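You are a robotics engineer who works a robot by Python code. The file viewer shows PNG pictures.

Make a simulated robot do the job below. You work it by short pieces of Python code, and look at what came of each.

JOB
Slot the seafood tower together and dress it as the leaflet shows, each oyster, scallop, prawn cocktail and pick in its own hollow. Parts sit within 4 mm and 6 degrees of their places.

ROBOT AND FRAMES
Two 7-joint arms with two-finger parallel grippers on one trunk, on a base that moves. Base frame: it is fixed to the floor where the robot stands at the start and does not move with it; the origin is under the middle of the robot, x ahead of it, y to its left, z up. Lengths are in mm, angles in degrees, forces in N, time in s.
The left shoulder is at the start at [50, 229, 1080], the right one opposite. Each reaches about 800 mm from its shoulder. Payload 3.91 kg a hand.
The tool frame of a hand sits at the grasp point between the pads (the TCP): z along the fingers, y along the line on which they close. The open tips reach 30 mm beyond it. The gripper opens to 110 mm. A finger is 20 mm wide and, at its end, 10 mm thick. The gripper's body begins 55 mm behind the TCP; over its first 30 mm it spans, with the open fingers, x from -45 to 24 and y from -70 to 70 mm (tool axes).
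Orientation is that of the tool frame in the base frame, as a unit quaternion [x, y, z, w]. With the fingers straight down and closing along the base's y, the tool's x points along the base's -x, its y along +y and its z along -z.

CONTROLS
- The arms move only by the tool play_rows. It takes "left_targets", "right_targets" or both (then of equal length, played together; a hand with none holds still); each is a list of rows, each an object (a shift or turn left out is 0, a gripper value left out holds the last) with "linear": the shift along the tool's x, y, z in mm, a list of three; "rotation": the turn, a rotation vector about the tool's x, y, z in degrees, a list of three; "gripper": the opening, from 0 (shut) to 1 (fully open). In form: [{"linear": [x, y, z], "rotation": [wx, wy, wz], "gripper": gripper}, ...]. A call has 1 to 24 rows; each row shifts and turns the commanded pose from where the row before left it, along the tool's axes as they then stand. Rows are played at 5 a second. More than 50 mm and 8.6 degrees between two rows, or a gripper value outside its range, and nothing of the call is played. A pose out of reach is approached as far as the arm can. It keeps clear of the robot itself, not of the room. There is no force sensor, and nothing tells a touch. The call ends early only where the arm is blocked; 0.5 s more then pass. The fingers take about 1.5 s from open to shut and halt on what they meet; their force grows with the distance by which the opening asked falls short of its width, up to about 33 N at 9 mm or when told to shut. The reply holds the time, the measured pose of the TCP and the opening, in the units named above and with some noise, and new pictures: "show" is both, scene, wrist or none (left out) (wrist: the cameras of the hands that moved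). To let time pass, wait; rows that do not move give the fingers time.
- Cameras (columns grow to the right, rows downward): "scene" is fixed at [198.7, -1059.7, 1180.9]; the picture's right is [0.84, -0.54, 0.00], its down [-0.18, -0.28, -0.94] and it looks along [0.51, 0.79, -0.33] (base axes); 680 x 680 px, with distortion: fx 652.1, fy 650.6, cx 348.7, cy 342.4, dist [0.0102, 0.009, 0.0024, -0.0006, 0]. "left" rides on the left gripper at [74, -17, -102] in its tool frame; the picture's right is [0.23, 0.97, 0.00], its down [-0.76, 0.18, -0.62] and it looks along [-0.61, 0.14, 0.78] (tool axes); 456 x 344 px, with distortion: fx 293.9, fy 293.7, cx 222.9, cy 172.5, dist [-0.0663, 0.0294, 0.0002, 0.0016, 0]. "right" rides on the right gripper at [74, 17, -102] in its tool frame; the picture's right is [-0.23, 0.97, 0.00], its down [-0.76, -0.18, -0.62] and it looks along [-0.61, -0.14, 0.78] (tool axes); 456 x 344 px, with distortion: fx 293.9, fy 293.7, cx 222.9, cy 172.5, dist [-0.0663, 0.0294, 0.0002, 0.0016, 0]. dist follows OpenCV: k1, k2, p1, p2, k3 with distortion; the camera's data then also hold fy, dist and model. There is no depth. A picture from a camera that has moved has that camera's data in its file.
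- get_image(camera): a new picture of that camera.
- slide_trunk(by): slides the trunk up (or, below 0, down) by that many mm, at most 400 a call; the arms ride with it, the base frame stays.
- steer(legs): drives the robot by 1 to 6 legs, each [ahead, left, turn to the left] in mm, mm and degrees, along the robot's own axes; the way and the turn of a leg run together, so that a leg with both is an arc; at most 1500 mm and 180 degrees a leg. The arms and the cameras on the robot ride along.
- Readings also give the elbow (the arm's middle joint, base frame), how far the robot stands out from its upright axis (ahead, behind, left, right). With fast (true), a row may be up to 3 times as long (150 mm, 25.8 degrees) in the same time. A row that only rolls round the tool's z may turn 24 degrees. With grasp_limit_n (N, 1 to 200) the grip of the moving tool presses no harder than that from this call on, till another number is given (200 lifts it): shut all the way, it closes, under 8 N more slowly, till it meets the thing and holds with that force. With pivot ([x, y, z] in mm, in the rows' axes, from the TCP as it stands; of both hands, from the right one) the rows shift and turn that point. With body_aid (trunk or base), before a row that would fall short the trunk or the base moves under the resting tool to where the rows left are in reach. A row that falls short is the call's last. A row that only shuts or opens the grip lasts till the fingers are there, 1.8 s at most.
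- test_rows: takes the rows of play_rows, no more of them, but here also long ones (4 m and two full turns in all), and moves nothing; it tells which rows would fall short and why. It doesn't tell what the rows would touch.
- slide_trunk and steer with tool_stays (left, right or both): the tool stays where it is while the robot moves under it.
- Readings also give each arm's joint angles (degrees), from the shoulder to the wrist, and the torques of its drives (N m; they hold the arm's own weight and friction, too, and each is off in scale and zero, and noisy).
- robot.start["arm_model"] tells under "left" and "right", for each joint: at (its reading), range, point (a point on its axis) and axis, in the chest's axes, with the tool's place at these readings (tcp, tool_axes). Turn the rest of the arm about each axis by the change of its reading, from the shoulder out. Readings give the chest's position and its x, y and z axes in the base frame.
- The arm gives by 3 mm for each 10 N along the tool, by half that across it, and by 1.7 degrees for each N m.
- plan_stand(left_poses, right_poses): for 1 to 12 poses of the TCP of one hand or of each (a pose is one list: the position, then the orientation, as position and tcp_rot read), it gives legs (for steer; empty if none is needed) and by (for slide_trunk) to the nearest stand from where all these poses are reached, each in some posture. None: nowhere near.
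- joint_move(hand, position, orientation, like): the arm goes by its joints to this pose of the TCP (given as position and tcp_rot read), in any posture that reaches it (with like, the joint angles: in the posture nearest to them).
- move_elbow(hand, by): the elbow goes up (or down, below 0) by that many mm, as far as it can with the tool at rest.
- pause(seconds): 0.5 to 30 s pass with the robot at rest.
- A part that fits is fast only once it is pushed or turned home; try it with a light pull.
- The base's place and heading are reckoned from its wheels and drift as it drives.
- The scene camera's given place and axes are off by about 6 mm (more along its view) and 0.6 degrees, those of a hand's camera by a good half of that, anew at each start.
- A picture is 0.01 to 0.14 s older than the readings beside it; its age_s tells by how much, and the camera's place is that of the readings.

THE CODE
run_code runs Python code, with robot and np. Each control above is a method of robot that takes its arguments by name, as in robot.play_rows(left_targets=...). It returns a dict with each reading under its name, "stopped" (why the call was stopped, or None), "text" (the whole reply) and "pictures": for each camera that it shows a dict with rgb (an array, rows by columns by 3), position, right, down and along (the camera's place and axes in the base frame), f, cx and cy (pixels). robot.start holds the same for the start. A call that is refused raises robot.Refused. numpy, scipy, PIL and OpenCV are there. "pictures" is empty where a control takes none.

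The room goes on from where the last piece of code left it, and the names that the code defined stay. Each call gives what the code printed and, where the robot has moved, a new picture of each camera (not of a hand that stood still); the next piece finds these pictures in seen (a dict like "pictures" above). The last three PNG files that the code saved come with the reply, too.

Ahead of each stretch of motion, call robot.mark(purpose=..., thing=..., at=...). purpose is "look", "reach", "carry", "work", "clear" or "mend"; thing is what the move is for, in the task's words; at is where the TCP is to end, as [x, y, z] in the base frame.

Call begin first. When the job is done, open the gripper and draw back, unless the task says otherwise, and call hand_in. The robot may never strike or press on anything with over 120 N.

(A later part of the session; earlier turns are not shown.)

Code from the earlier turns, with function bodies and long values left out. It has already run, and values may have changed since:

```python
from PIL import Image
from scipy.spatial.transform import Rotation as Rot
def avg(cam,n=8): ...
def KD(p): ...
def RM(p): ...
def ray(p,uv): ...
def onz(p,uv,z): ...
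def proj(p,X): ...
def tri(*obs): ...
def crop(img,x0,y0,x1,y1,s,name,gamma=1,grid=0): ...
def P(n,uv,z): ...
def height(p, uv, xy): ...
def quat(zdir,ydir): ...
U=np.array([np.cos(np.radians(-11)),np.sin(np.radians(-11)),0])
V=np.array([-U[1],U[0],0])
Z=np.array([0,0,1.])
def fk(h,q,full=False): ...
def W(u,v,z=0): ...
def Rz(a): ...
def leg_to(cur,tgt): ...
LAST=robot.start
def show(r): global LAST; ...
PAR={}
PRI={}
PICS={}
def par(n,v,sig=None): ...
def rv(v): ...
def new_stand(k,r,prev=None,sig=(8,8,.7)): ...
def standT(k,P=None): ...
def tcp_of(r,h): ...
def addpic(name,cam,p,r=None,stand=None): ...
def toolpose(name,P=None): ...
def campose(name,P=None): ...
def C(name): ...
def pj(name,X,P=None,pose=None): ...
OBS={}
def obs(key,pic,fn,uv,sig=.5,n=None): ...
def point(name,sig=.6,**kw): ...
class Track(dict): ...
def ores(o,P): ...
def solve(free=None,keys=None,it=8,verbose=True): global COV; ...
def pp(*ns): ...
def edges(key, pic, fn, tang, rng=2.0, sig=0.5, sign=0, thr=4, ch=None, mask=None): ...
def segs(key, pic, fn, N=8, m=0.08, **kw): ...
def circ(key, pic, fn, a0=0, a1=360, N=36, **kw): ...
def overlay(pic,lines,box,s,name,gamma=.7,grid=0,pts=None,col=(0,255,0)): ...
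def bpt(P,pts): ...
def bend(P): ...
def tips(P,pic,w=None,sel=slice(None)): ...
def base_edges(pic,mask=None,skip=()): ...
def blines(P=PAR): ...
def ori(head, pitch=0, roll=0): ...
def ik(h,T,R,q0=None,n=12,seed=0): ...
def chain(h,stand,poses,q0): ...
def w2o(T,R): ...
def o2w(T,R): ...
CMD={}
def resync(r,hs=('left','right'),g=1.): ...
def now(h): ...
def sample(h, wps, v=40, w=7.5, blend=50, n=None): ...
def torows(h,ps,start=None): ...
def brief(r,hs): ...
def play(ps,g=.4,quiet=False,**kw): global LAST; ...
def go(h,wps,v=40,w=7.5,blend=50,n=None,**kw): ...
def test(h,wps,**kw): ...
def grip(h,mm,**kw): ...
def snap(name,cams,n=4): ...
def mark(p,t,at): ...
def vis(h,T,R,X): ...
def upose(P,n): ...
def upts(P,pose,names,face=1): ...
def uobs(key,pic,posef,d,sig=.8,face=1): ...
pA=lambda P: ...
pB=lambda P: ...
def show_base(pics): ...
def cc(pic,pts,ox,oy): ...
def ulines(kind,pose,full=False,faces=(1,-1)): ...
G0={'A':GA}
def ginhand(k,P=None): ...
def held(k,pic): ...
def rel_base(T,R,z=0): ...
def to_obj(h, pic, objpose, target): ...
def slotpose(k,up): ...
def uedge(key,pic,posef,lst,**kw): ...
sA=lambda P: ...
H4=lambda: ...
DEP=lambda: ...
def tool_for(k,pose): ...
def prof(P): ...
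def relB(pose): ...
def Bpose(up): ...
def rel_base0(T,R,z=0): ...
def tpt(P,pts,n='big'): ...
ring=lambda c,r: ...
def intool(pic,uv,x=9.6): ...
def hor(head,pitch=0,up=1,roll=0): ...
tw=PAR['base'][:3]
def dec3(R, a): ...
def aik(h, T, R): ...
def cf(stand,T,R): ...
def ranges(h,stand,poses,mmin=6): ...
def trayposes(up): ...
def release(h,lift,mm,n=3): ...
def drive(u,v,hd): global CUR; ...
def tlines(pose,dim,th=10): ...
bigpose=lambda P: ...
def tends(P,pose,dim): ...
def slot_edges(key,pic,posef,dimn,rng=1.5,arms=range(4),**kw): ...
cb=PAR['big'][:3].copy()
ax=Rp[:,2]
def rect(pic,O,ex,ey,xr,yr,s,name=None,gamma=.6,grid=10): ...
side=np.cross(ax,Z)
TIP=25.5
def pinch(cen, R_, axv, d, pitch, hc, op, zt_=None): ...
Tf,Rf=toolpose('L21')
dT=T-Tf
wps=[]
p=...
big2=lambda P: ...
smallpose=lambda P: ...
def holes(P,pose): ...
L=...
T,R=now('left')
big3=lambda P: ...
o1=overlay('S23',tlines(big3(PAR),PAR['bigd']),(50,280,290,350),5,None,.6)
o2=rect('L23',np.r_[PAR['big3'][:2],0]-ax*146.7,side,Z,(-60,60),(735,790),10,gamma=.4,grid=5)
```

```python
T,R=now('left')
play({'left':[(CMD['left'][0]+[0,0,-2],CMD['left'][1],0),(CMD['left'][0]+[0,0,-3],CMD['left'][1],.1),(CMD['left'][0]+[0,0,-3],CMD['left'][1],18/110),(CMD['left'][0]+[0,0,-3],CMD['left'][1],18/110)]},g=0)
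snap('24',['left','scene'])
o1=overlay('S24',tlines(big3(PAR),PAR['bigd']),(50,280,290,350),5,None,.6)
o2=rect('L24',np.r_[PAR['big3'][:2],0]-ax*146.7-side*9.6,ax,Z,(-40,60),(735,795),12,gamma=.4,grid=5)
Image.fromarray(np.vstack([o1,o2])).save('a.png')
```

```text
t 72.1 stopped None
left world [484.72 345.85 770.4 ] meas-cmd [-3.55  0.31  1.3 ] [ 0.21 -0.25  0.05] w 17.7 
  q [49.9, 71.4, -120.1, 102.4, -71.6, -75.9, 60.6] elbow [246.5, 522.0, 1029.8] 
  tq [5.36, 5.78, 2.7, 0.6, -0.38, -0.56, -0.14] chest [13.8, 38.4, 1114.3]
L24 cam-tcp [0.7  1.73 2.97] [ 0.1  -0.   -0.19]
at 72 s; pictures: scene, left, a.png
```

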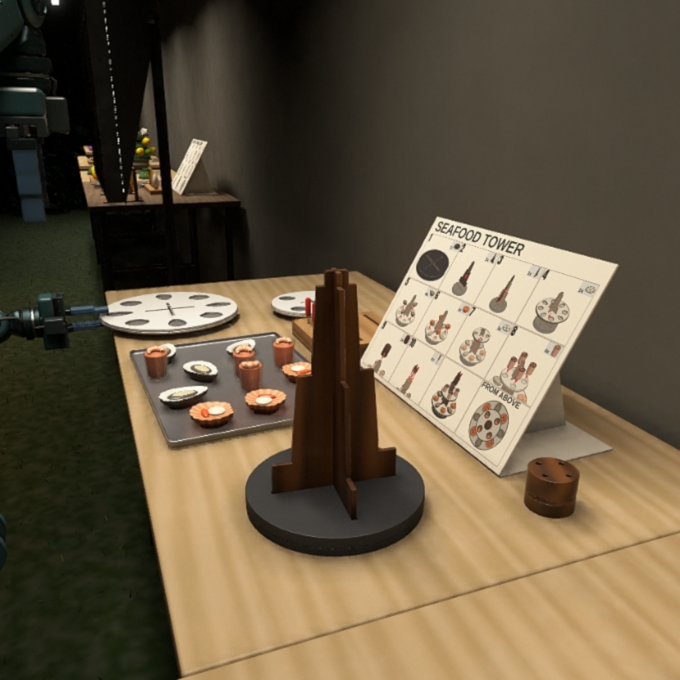

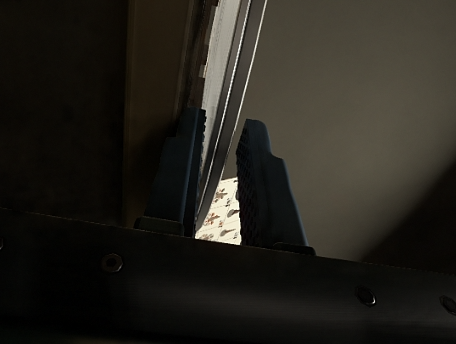

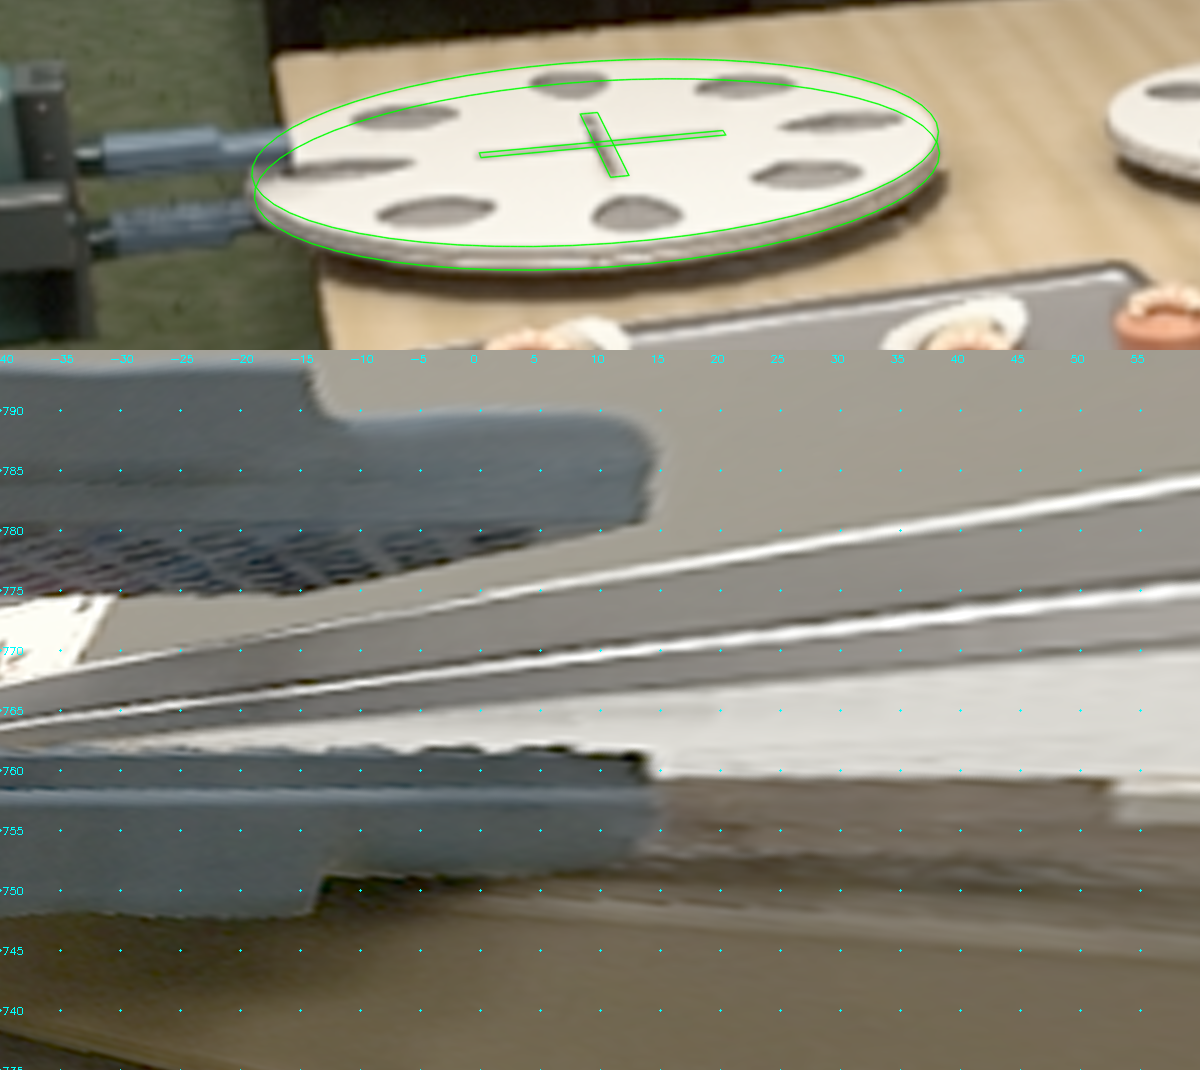

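```python
T,R=now('left')
mark('reach','large tray',T+ax*27)
go('left',[(T+ax*27+[0,0,.3],R)],v=10,g=0)
r=grip('left',0,g=0)
snap('25',['left','scene'])
T,R=now('left')
mark('carry','large tray',np.r_[tw[:2],817]-ax*129)
go('left',[(T+[0,0,60],R)],v=15,g=0)
snap('26',['left','scene'])
o1=crop(PICS['S25'],50,255,290,345,5,None,.6);o2=crop(PICS['S26'],50,255,290,345,5,None,.6)
Image.fromarray(np.vstack([o1,o2])).save('a.png')
T,R=toolpose('L26');rect('L26',T-R[:,2]*17,-R[:,0],R[:,1],(-60,60),(-25,25),10,'b.png',gamma=.5,grid=5)
```

```text
t 73.3 stopped None
left world [511.93 343.28 769.9 ] meas-cmd [-2.82  2.96  0.5 ] [ 0.1  -0.13  0.05] w 17.7 
  q [51.3, 69.6, -118.2, 99.3, -70.0, -72.6, 61.4] elbow [257.3, 515.1, 1029.1] 
  tq [6.82, 5.06, 3.26, 0.19, -0.3, -0.38, -0.18] chest [13.8, 38.4, 1114.3]
t 74.9 stopped None
left world [512.13 343.18 769.5 ] meas-cmd [-2.62  2.86  0.1 ] [0.19 0.15 0.  ] w 9.7 
  q [51.3, 69.8, -118.2, 99.5, -69.9, -72.3, 61.3] elbow [256.5, 511.5, 1029.9] 
  tq [9.24, 6.88, 4.45, 1.14, -0.74, -1.41, -0.31] chest [14.1, 38.6, 1114.3]
L25 cam-tcp [-0.57  0.37  2.13] [ 0.02  0.13 -0.14]
t 76.3 stopped None
left world [511.64 341.78 830.6 ] meas-cmd [-3.12  1.46  1.2 ] [ 0.55  2.02 -0.06] w 9.8 
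  q [56.6, 80.5, -114.8, 112.4, -67.6, -63.2, 54.6] elbow [224.2, 539.0, 1068.9] 
  tq [10.57, 6.57, 8.04, 2.14, -1.95, -2.74, -0.04] chest [14.6, 38.8, 1114.3]
L26 cam-tcp [ 1.93 -0.49  0.3 ] [0.02 0.06 0.09]
at 76 s; pictures: scene, left, a.png, b.png
```

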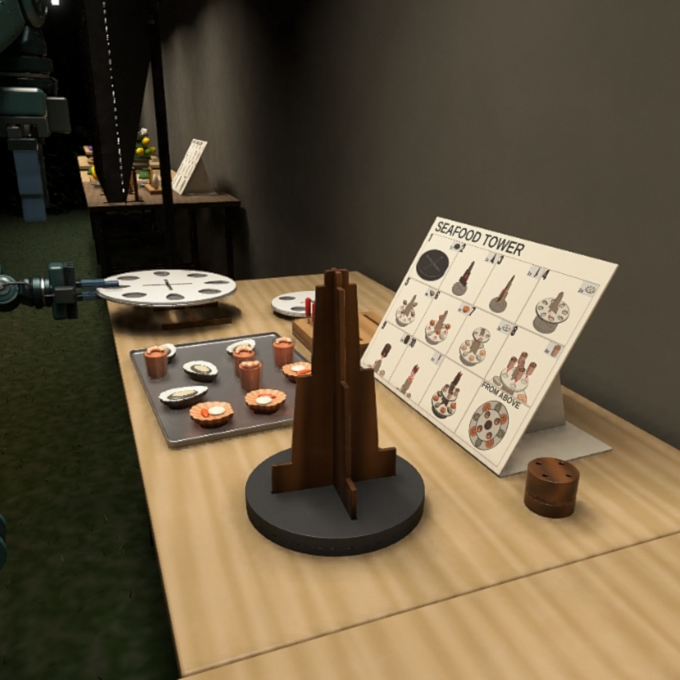

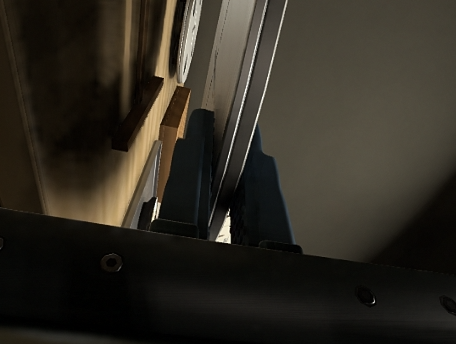

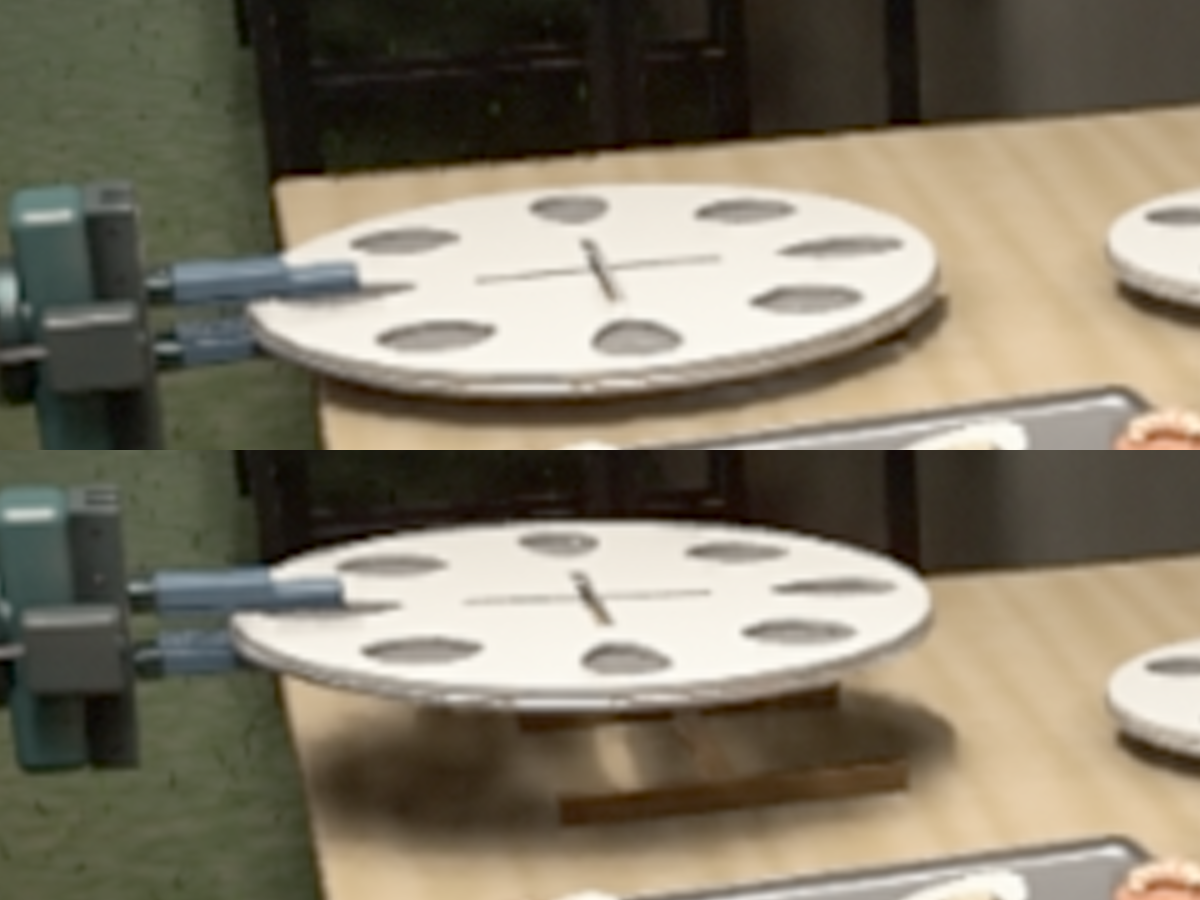

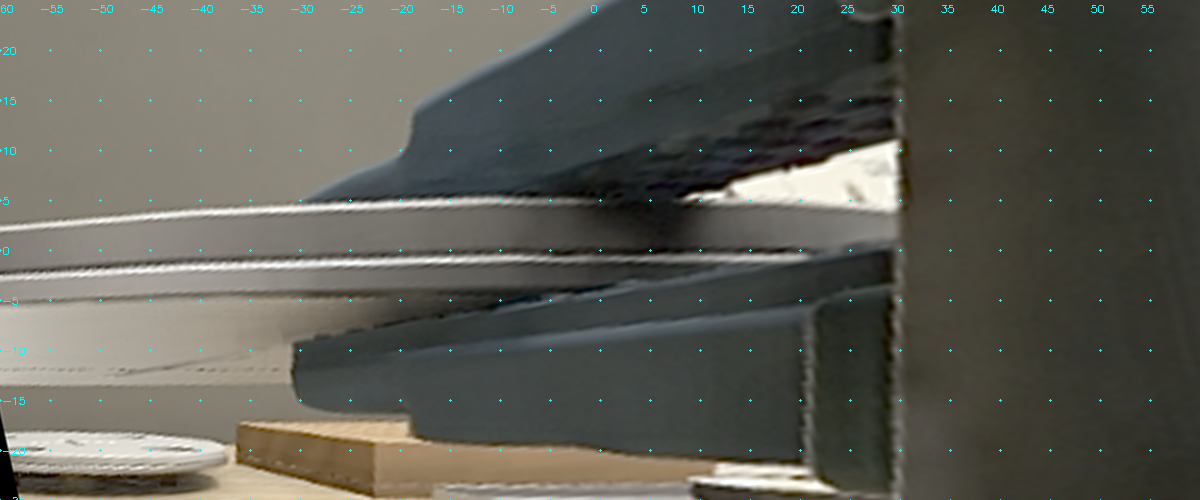

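```python
G0['T']=(np.array([0,5,129.]),np.array([[0,1,0],[0,0,1],[1,0,0.]]));par('gT',np.zeros(6),[4,4,3,2,2,1.5])
PAR['bigd'][1]=9.7
def tcirc(key,pic,posef,dimn,dz,a0,a1,dr=0,**kw):
    def f(P): T,R=posef(P);return T+R[:,2]*dz,R,P[dimn][0]+dr
    circ(key,pic,f,a0=a0,a1=a1,**kw)
hT=held('T','L26')
T,R=toolpose('L26')
def fromrect(pic,O,ex,ey,pts): return pj(pic,[np.array(O)+x*np.array(ex)+y*np.array(ey) for x,y in pts])
obs('t26','S26',lambda P:tends(P,hT(P),P['bigd']),[(142.7,285.3),(191.6,283),(165,279),(171.5,289.3)],.6)
solve(free=['gT','p_L26'],verbose=False)
def tray_fit(k,lp,sp,dimn='bigd',smask=None,g='gT',rngL=4):
    hT=held(g[1:],lp)
    for it in range(3):
        if sp: tcirc(k+'S',sp,hT,dimn,0,0,360,N=60,rng=1.5,sig=.7,thr=4,mask=smask)
        tcirc(k+'Lt',lp,hT,dimn,0,140,168,N=10,rng=rngL if it==0 else 2,sig=.7,thr=4)
        tcirc(k+'Lt2',lp,hT,dimn,0,188,205,N=6,rng=rngL if it==0 else 2,sig=.7,thr=4,mask=lambda x,y:y<232)
        solve(free=[g,'p_'+lp],verbose=False)
    pp(g,'p_'+lp)
tray_fit('t26','L26','S26',smask=lambda x,y:x>120)
print(hT(PAR)[0],Rot.from_matrix(Rz(11).dot(hT(PAR)[1])).as_rotvec(degrees=True))
L=tlines(hT(PAR),PAR['bigd'],9.7)
overlay('L26',L,(170,0,310,250),4.5,'a.png',.5);overlay('S26',L,(80,255,250,320),7,'b.png',.6)
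```

```text
gT [ 0.09 -2.18 -0.44  0.19  0.05  0.28] +- [0.74 1.82 0.49 0.13 0.19 0.84]
p_L26 [ 0.03  0.08  0.28  0.04 -0.01  0.01] +- [0.59 0.59 0.48 0.1  0.1  0.1 ]
[638.3  315.64 830.46] [0.42 2.14 0.12]
at 76 s; pictures: a.png, b.png
```

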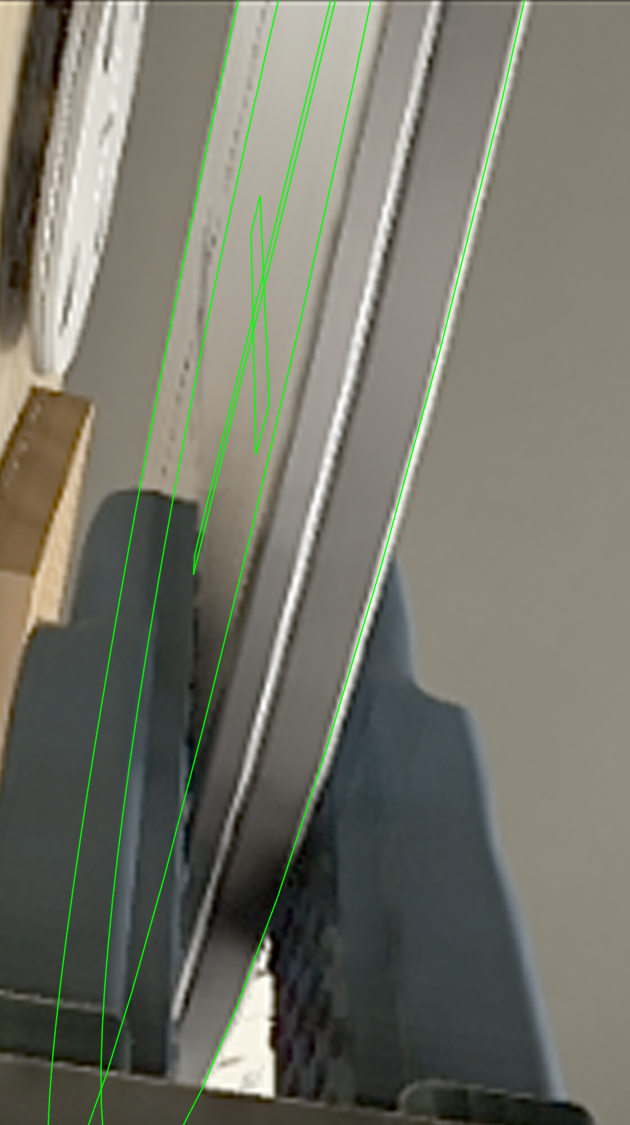

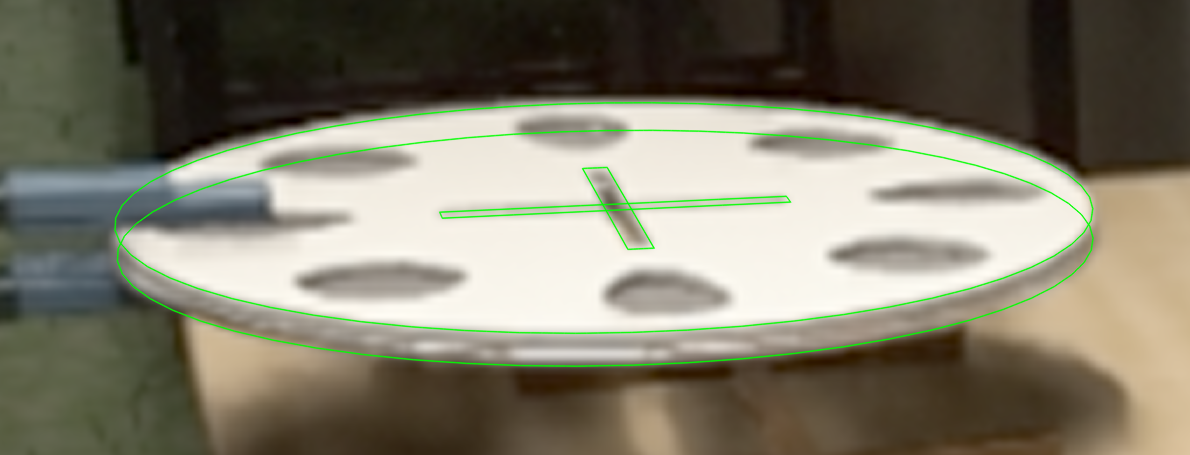

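```python
tw=PAR['stA'][:3].copy();TOP=PAR['stA'][2]+H4();yawT=PAR['base'][3]
tgt=(np.r_[tw[:2],TOP+9.7+35],Rz(yawT));Tq,Rq=to_obj('left','L26',hT(PAR),tgt)
def curstand():
    c=np.array(LAST['chest position']);a=np.array(LAST['chest axes']).T;t,R=o2w(c,a);return t,np.degrees(np.arctan2(R[1,0],R[0,0]))
def via_stand(T,R,su,sv,hd):
    t,h0=curstand();s=W(su,sv);D=Rz(h0-hd);return np.r_[t[:2],0]+D@(T-s),D@R
T2,R2=via_stand(Tq,Rq,0,-400,-26);print(T2@U,T2@V,T2)
T,R=now('left')
wps=[(T+[0,0,110]-V*10,Rz(3)@R@rv([-2,0,0])),(T2,R2)]
print(Rot.from_matrix(R.T@Rz(-10)@R2).as_rotvec(degrees=True))
test('left',wps+[(T2-[0,0,258],R2)])
```

```text
505.51948104675137 206.55732581829844 [ 535.64  106.3  1071.78]
[-2.14 -0.59 -0.43]
17 rows: every row is in reach
at 76 s; pictures: scene
```

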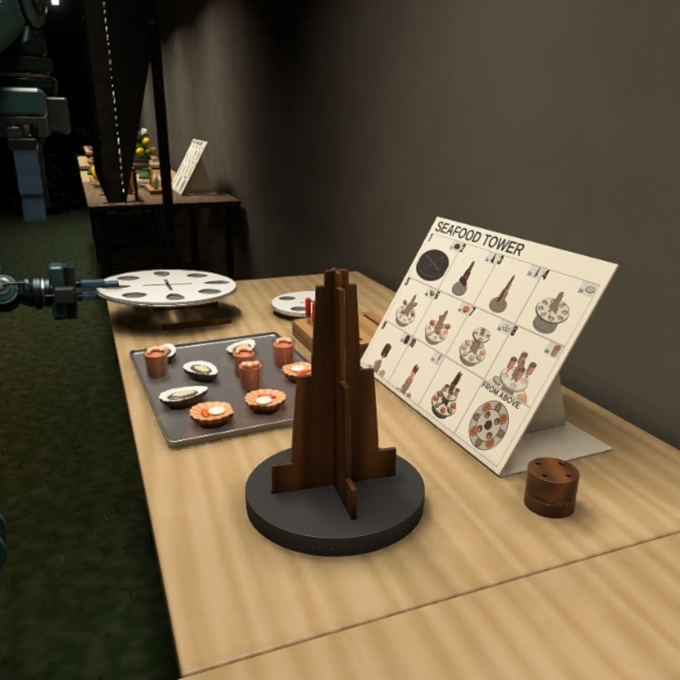

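```python
go('left',wps,v=24,w=3,g=0)
snap('27',['left','scene'])
d=np.abs(PICS['L27']['rgb']-PICS['L26']['rgb']).mean(2)
hT=held('T','L27');print(hT(PAR)[0],Rot.from_matrix(Rz(1.1).dot(hT(PAR)[1])).as_rotvec(degrees=True))
L=tlines(hT(PAR),PAR['bigd'],9.7)
overlay('L27',L,(170,0,310,250),4.5,'a.png',.5);overlay('S27',L,(80,110,300,200),6,'b.png',.6)
```

```text
t 81.0 stopped None
left world [ 532.11  108.18 1072.2 ] meas-cmd [-3.53  1.89  0.42] [-0.22  0.31 -0.29] w 9.8 
  q [83.6, 45.9, -93.3, 134.1, -10.3, -97.9, 2.9] elbow [376.7, 412.3, 1083.2] 
  tq [15.89, 0.34, 8.96, 0.63, -3.7, 0.14, -0.19] chest [14.6, 39.3, 1108.9]
L27 cam-tcp [ 0.12 -0.06  2.35] [-0.11  0.04  0.14]
[ 662.    101.62 1081.07] [-0.41 -1.85 -0.6 ]
at 81 s; pictures: scene, left, a.png, b.png
```

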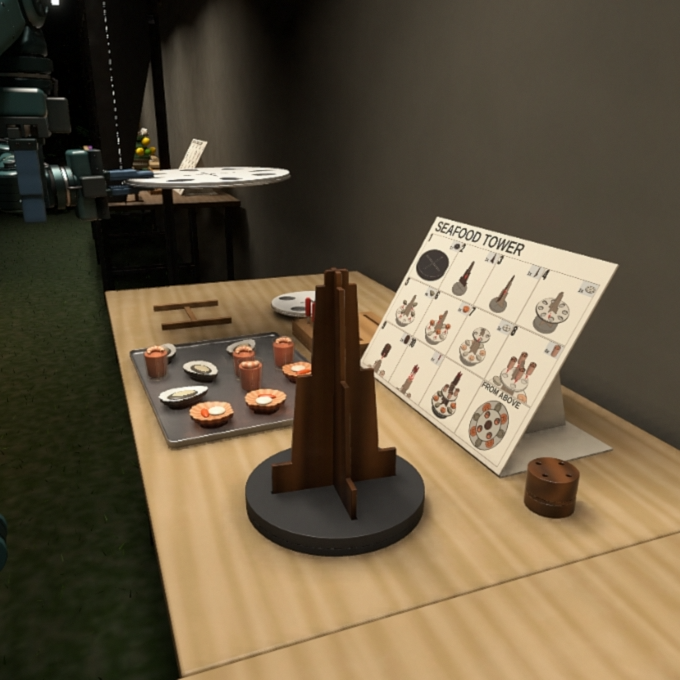

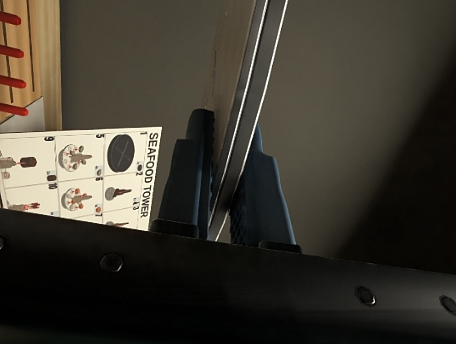

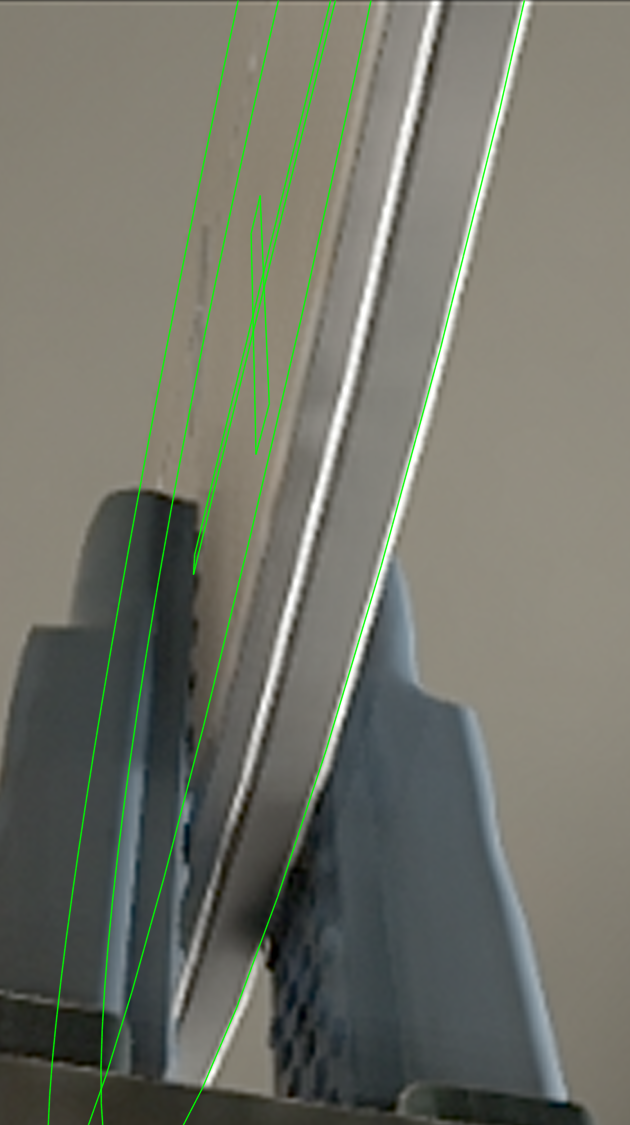

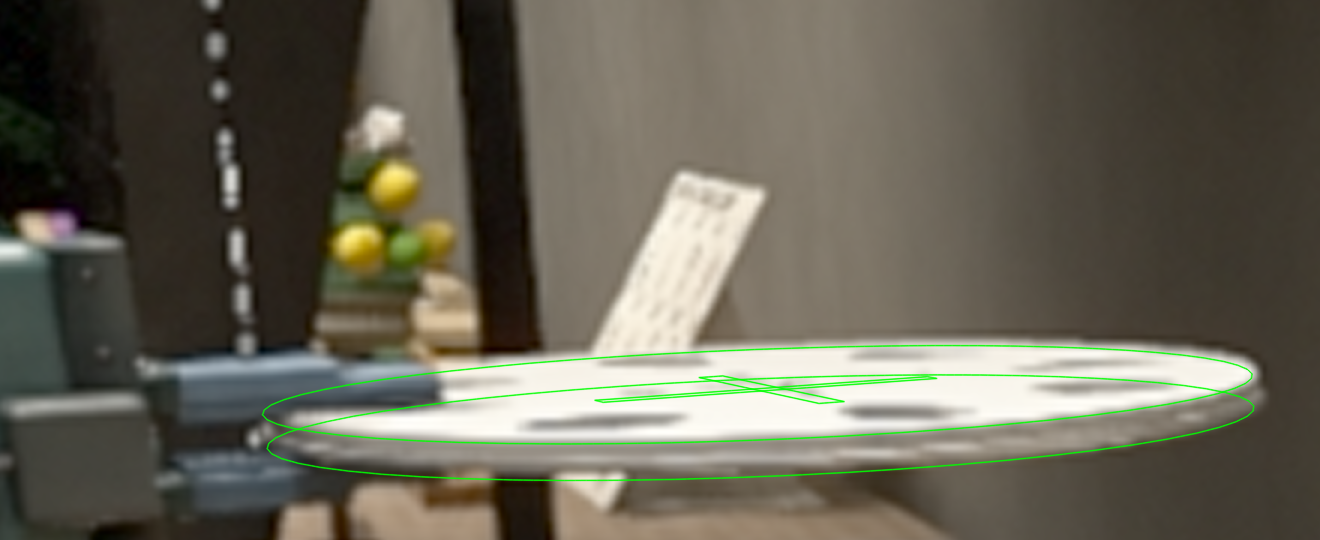

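```python
drive(0,-400,-26)
snap('28',['left','scene','right'])
hT=held('T','L28');print(hT(PAR)[0]-np.r_[tw[:2],TOP],Rot.from_matrix(Rz(-yawT).dot(hT(PAR)[1])).as_rotvec(degrees=True))
par('stB',np.r_[PAR['stA'][:3],PAR['stA'][3]-90,0,0],[1.5,1.5,1,.5,.5,.2]);sB=lambda P:upose(P,'stB')
L=tlines(hT(PAR),PAR['bigd'],9.7)+ulines('A',sA(PAR))+ulines('B',sB(PAR))
overlay('L28',L,(0,0,310,250),4,'a.png',.5,grid=10);overlay('S28',L,(150,170,510,330),3.7,'b.png',.6,grid=20);overlay('R28',L+blines(),(200,0,456,250),4,'c.png',.6,grid=20)
```

```text
stopped None
time 85.4
left_position [442.0, -452.1, 1072.6]
left_tcp_rot [0.556, 0.418, 0.426, 0.578]
left_gripper_width 9.8
left_joint angles [83.6, 45.9, -93.3, 134.0, -10.2, -97.8, 2.9]
left_joint torques [16.22, -0.1, 8.97, 0.09, -3.66, 0.15, -0.17]
left_elbow [363.8, -117.0, 1080.2]
right_position [148.5, -738.0, 1102.8]
right_tcp_rot [0.225, 0.974, 0.001, -0.001]
right_gripper_width 109.9
right_joint angles [101.4, 51.9, -66.0, 115.8, -67.5, 115.7, -109.4]
right_joint torques [12.1, -3.33, 5.99, -0.6, -0.04, 0.05, -0.03]
right_elbow [-53.8, -914.6, 1158.5]
trunk travel left (down, up) [-329.0, 174.0]
robot x, y, heading [-76.4, -387.2, -25.9]
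stands out [526.0, 295.0, 498.0, 530.0]
chest position [-76.5, -387.4, 1109.0]
L28 cam-tcp [-0.26 -0.38  0.21] [ 0.07  0.06 -0.18]
R28 cam-tcp [ 0.64 -0.75  0.4 ] [ 0.05 -0.13 -0.15]
[ 3.04  5.27 48.15] [-0.45 -1.73  0.08]
at 85 s; pictures: scene, right, left, a.png, b.png, c.png
```

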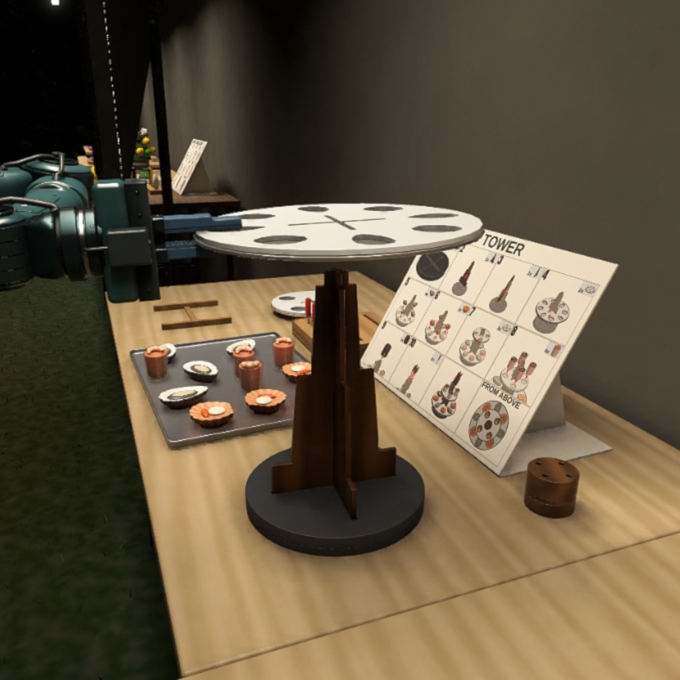

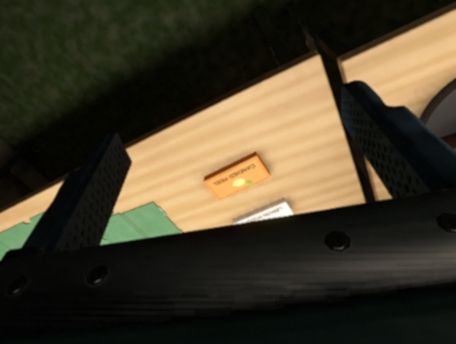

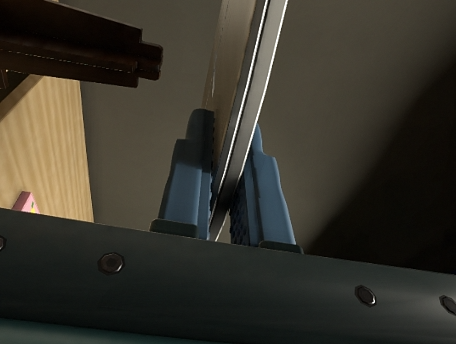

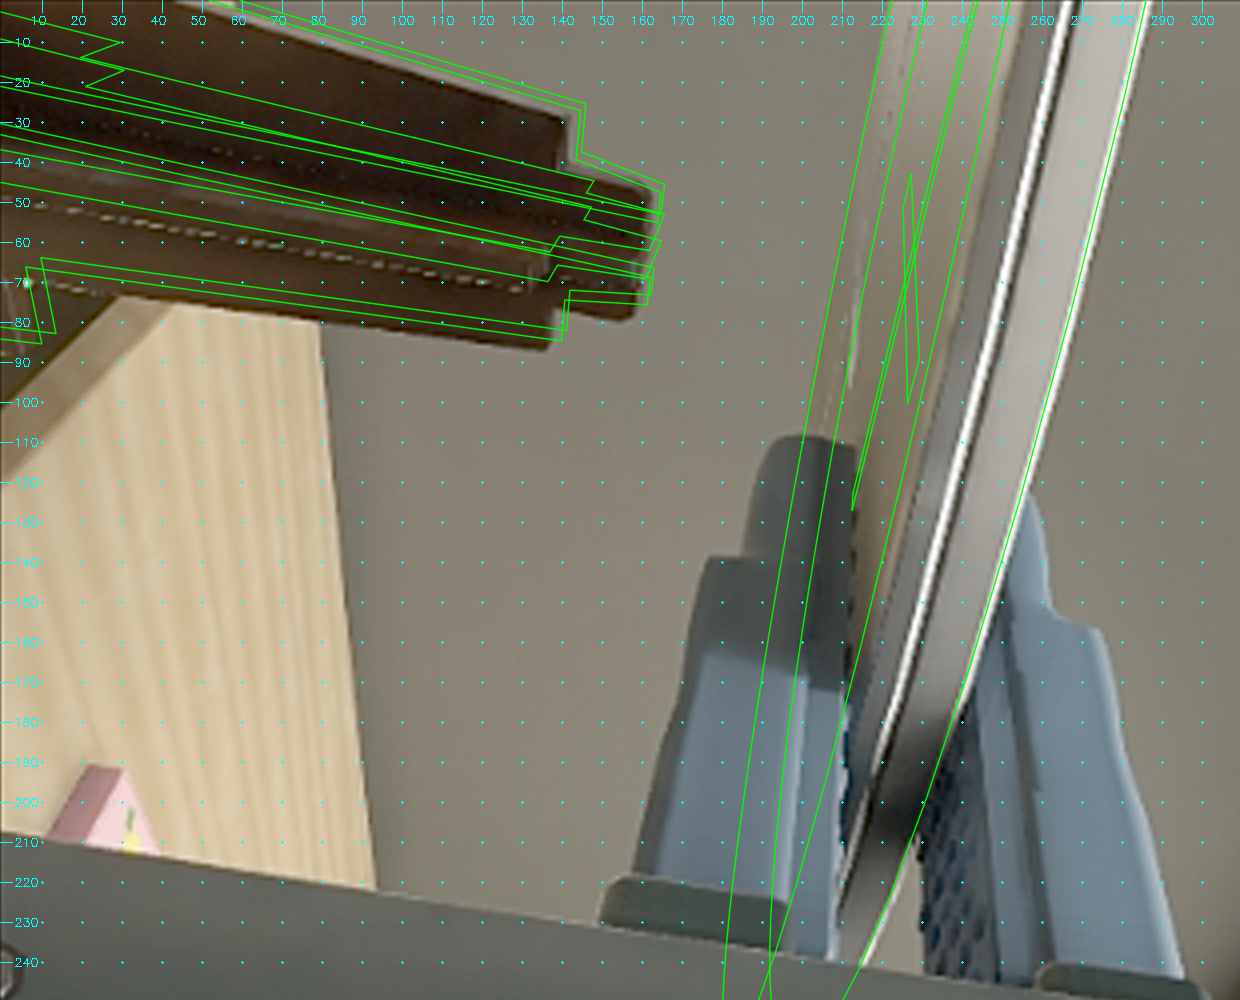

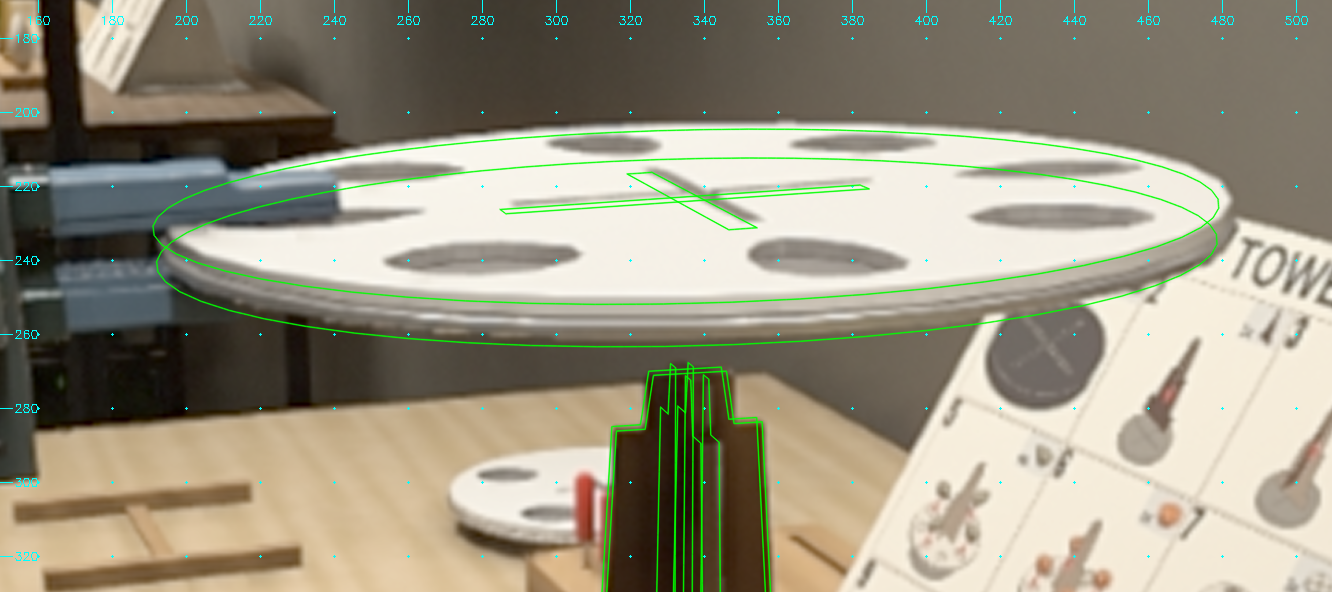

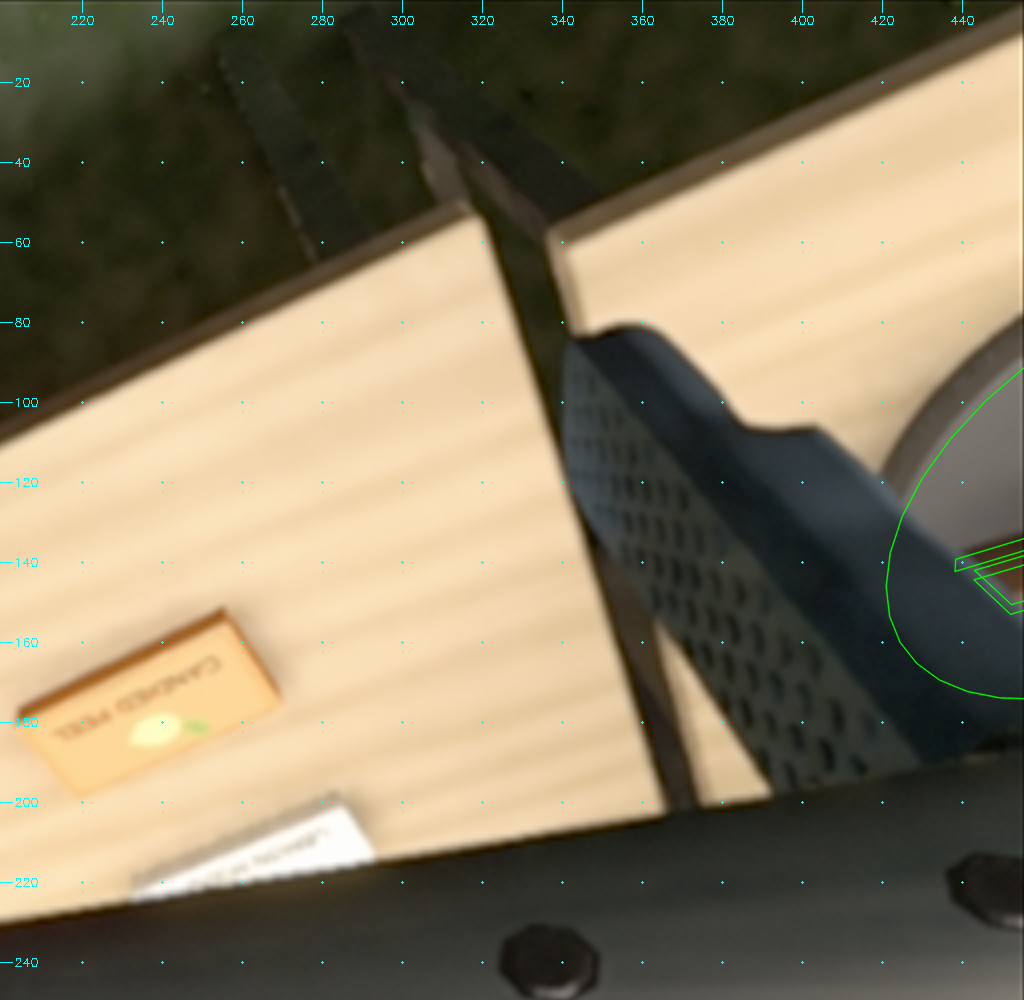

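```python
def loosen(n,s=1.5,a=.15): PRI['p_'+n]=(np.zeros(6),np.array([s,s,s,a,a,a]))
loosen('L28');loosen('L26')
hT=held('T','L28')
uobs('A28','L28',sA,{'+s3o':(141.5,29.5),'-s3o':(136,87),'-to':(157.5,79),'-s3i':(138.5,77)},1,1)
obs('t28','S28',lambda P:tends(P,hT(P),P['bigd']),[(287.5,224.3),(384.7,218),(325.7,215),(354,229)],1)
solve(free=['st4','p_L28','gT'],verbose=False)
# tower as it stands now (scene picture after release)
uedge('B17','S17',sB,[('-f','-s1o',1),('+f','+s1o',-1),('-s1i','-s2o',1),('+s1i','+s2o',-1),('-s2i','-s3o',1),('+s2i','+s3o',-1)],rng=2,N=8,thr=2,sig=.6)
solve(free=['stB'],verbose=False);pp('stA','stB')
TW=[('+s2i','+s3o',-1),('+s2i','+s3o',1),('-s2i','-s3o',1),('-s3i','-to',1),('+s3o','+s3i',1),('-s3o','-s3i',1)]
for it in range(3):
    uedge('A28','L28',sA,TW,rng=1.5,N=6,thr=1.5,sig=.5)
    tcirc('t28S','S28',hT,'bigd',0,-100,150,N=40,rng=1.5,sig=.7,thr=6)
    tcirc('t28S2','S28',hT,'bigd',-9.7,200,300,N=14,rng=1.5,sig=1,thr=3,dr=-.5)
    tcirc('t28Lt','L28',hT,'bigd',0,140,168,N=10,rng=2,sig=.7,thr=4);tcirc('t28Lt2','L28',hT,'bigd',0,188,205,N=6,rng=2,sig=.7,thr=4,mask=lambda x,y:y<232)
    solve(free=['st4','p_L28','gT','p_L26'],verbose=False)
solve(verbose=1.5)
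def relT(pose,th=9.7):
    Rb=Rz(PAR['base'][3]);top=(sA(PAR)[0]+sA(PAR)[1]@[0,0,H4()]);o=pose[0]-pose[1][:,2]*th
    return Rb.T@(o-top),Rot.from_matrix(Rb.T@pose[1]).as_rotvec(degrees=True)
pp('st4','p_L28','gT','stA','stB');print(relT(hT(PAR)))
L=tlines(hT(PAR),PAR['bigd'],9.7)+ulines('A',sA(PAR))+ulines('B',sB(PAR))
overlay('L28',L,(60,0,310,130),5,'a.png',.5);overlay('S28',L,(180,190,500,300),4.3,'b.png',.6)
```

```text
stA [ 565.09 -494.53  785.34   73.69    0.11   -0.04] +- None
stB [ 565.46 -495.07  785.64  -16.41    0.02   -0.04] +- [0.65 1.06 0.88 0.4  0.41 0.13]
no edges A28+s2i+s3o-1
no edges A28+s2i+s3o1
no edges A28-s3i-to1
no edges A28+s2i+s3o-1
no edges A28+s2i+s3o1
no edges A28-s2i-s3o1
no edges t28Lt2
no edges A28+s2i+s3o-1
no edges A28+s2i+s3o1
no edges t28Lt2
rms px: {'t26': 105.14, 't26Lt': 1.1, 'A28': 4.51, 't28': 25.6, 'A28-s3o-s3i1': 1.47}
st4 [-18.46   7.78   1.29] +- [2.07 3.82 0.33]
p_L28 [-1.88  0.86  0.44 -0.09 -0.2   0.03] +- [1.44 1.47 0.81 0.11 0.12 0.15]
gT [-5.35 -1.86 -1.71  0.24  0.07  0.23] +- [1.26 1.94 0.42 0.12 0.15 1.33]
stA [ 565.48 -494.55  784.66   73.69    0.13    0.06] +- [0.89 0.88 1.03 0.13 0.09 0.13]
stB [ 565.91 -495.    785.42  -16.29   -0.04   -0.04] +- [1.   1.18 0.92 0.42 0.42 0.13]
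(array([-30.98,  20.18,  38.8 ]), array([-0.41, -1.93,  1.02]))
at 85 s; pictures: a.png, b.png
```

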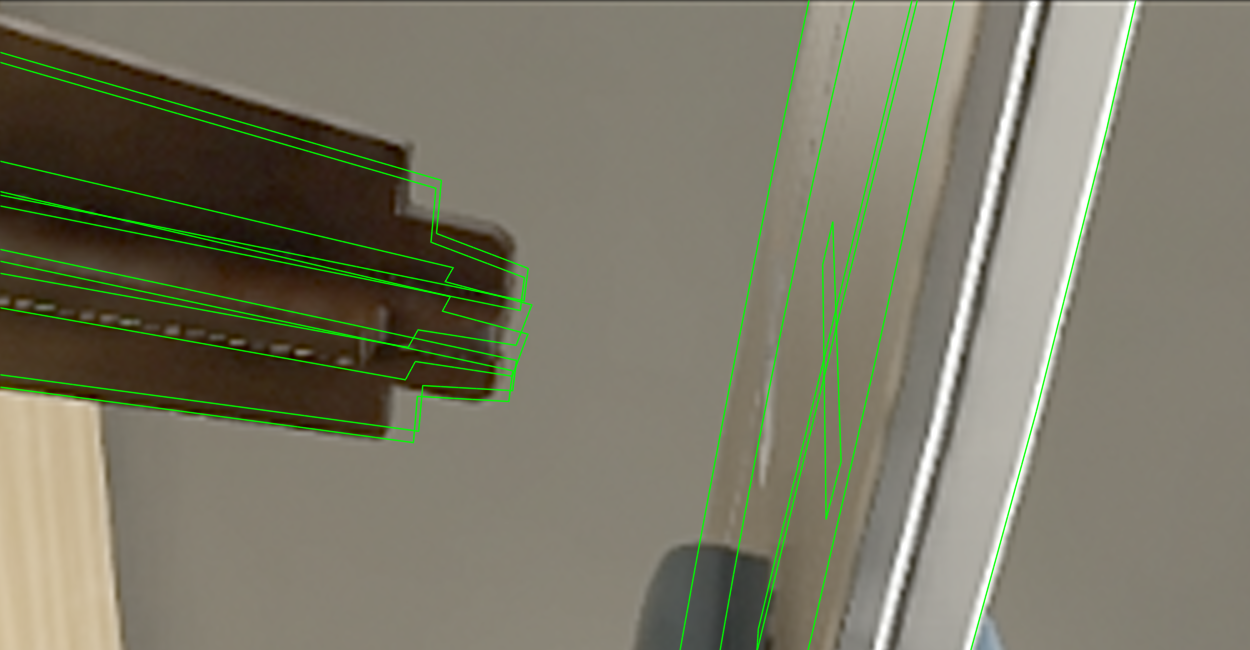

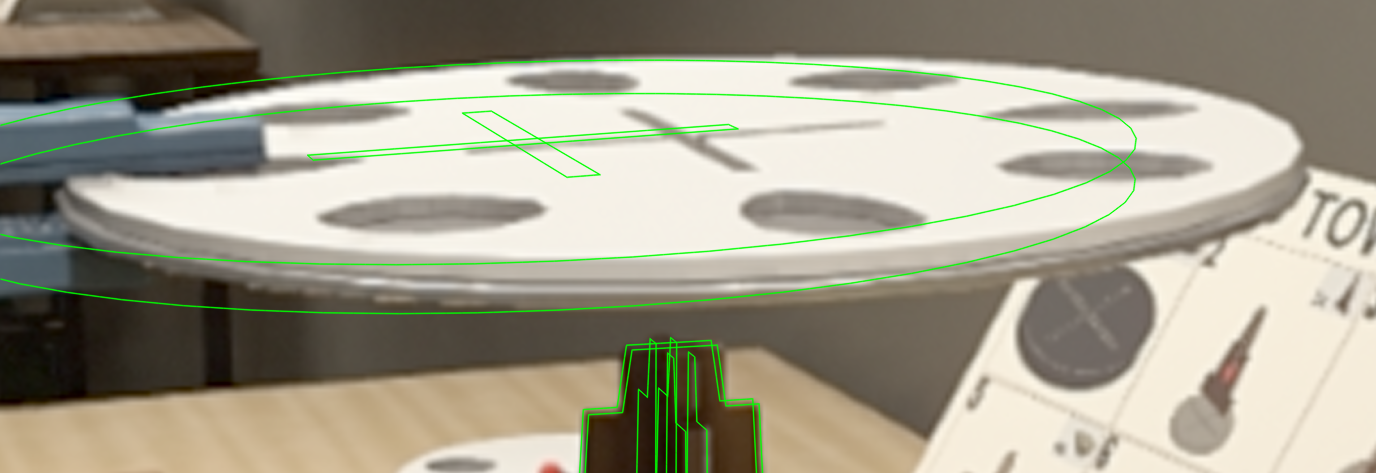

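```python
def tobs(key,pic,posef,dimn,uv,sig=.8): obs(key,pic,lambda P:tends(P,posef(P),P[dimn]),uv,sig)
def drop(pre):
    for k in [k for k in OBS if k.startswith(pre)]: OBS.pop(k)
drop('t28');drop('A28')
tobs('t26','S26',held('T','L26'),'bigd',[(142.7,285.3),(191.6,283),(165,279),(171.5,289.3)],.6)
PAR['st4']=PRI['st4'][0].copy();PAR['p_L28'][:]=0;PAR['gT'][:]=0
solve(verbose=1.5)
uobs('A28','L28',sA,{'+s3o':(141.5,29.5),'-s3o':(136,87),'-to':(157.5,79),'-s3i':(138.5,77)},1,1)
tobs('t28','S28',hT,'bigd',[(287.5,224.3),(384.7,218),(325.7,215),(354,229)],1)
solve(free=['st4','p_L28','gT'],verbose=False)
def tower_tray_fit(n,top=True,free=()):
    hT=held('T','L'+n);loosen('L'+n)
    for it in range(3):
        if top: uedge('A'+n,'L'+n,sA,TW,rng=2.5 if it==0 else 1.5,N=6,thr=1.5,sig=.5)
        tcirc('t%sS'%n,'S'+n,hT,'bigd',0,-100,150,N=40,rng=2.5 if it==0 else 1.5,sig=.7,thr=6)
        tcirc('t%sLt'%n,'L'+n,hT,'bigd',0,140,168,N=10,rng=2,sig=.7,thr=4);tcirc('t%sLt2'%n,'L'+n,hT,'bigd',0,188,205,N=6,rng=2,sig=.7,thr=4,mask=lambda x,y:y<232)
        solve(free=['p_L'+n]+list(free),verbose=False)
    return hT
hT=tower_tray_fit('28',free=['st4','gT','p_L26'])
solve(verbose=1.5)
pp('st4','p_L28','gT','stA','stB','bigd');print(relT(hT(PAR)))
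L=tlines(hT(PAR),PAR['bigd'],9.7)+ulines('A',sA(PAR))+ulines('B',sB(PAR))
overlay('L28',L,(60,0,310,130),5,'a.png',.5);overlay('S28',L,(180,190,500,300),4.3,'b.png',.6)
```

```text
rms px: {'B17-s2i-s3o1': 0.91}
rms px: {'t26Lt': 1.21, 'B17-s2i-s3o1': 0.91, 'A28+s2i+s3o-1': 1.21, 'A28+s2i+s3o1': 0.98}
st4 [ 4.92 -3.72  0.62] +- [1.95 3.49 0.32]
p_L28 [ 0.2  -0.22  1.19 -0.01  0.02  0.05] +- [1.44 1.46 0.79 0.11 0.12 0.15]
gT [ 0.53 -2.37 -0.42  0.29  0.11  0.19] +- [1.07 1.51 0.38 0.11 0.14 0.62]
stA [ 564.93 -493.94  785.31   73.63    0.07   -0.1 ] +- [0.88 0.87 1.01 0.13 0.08 0.12]
stB [ 565.21 -494.63  785.43  -16.31   -0.06   -0.05] +- [1.   1.18 0.92 0.42 0.42 0.13]
bigd [146.75   9.7   52.72   3.86] +- [    0.28 10000.       0.3      0.11]
(array([ 4.81,  7.57, 39.77]), array([-0.36, -1.65,  0.36]))
at 85 s; pictures: a.png, b.png
```

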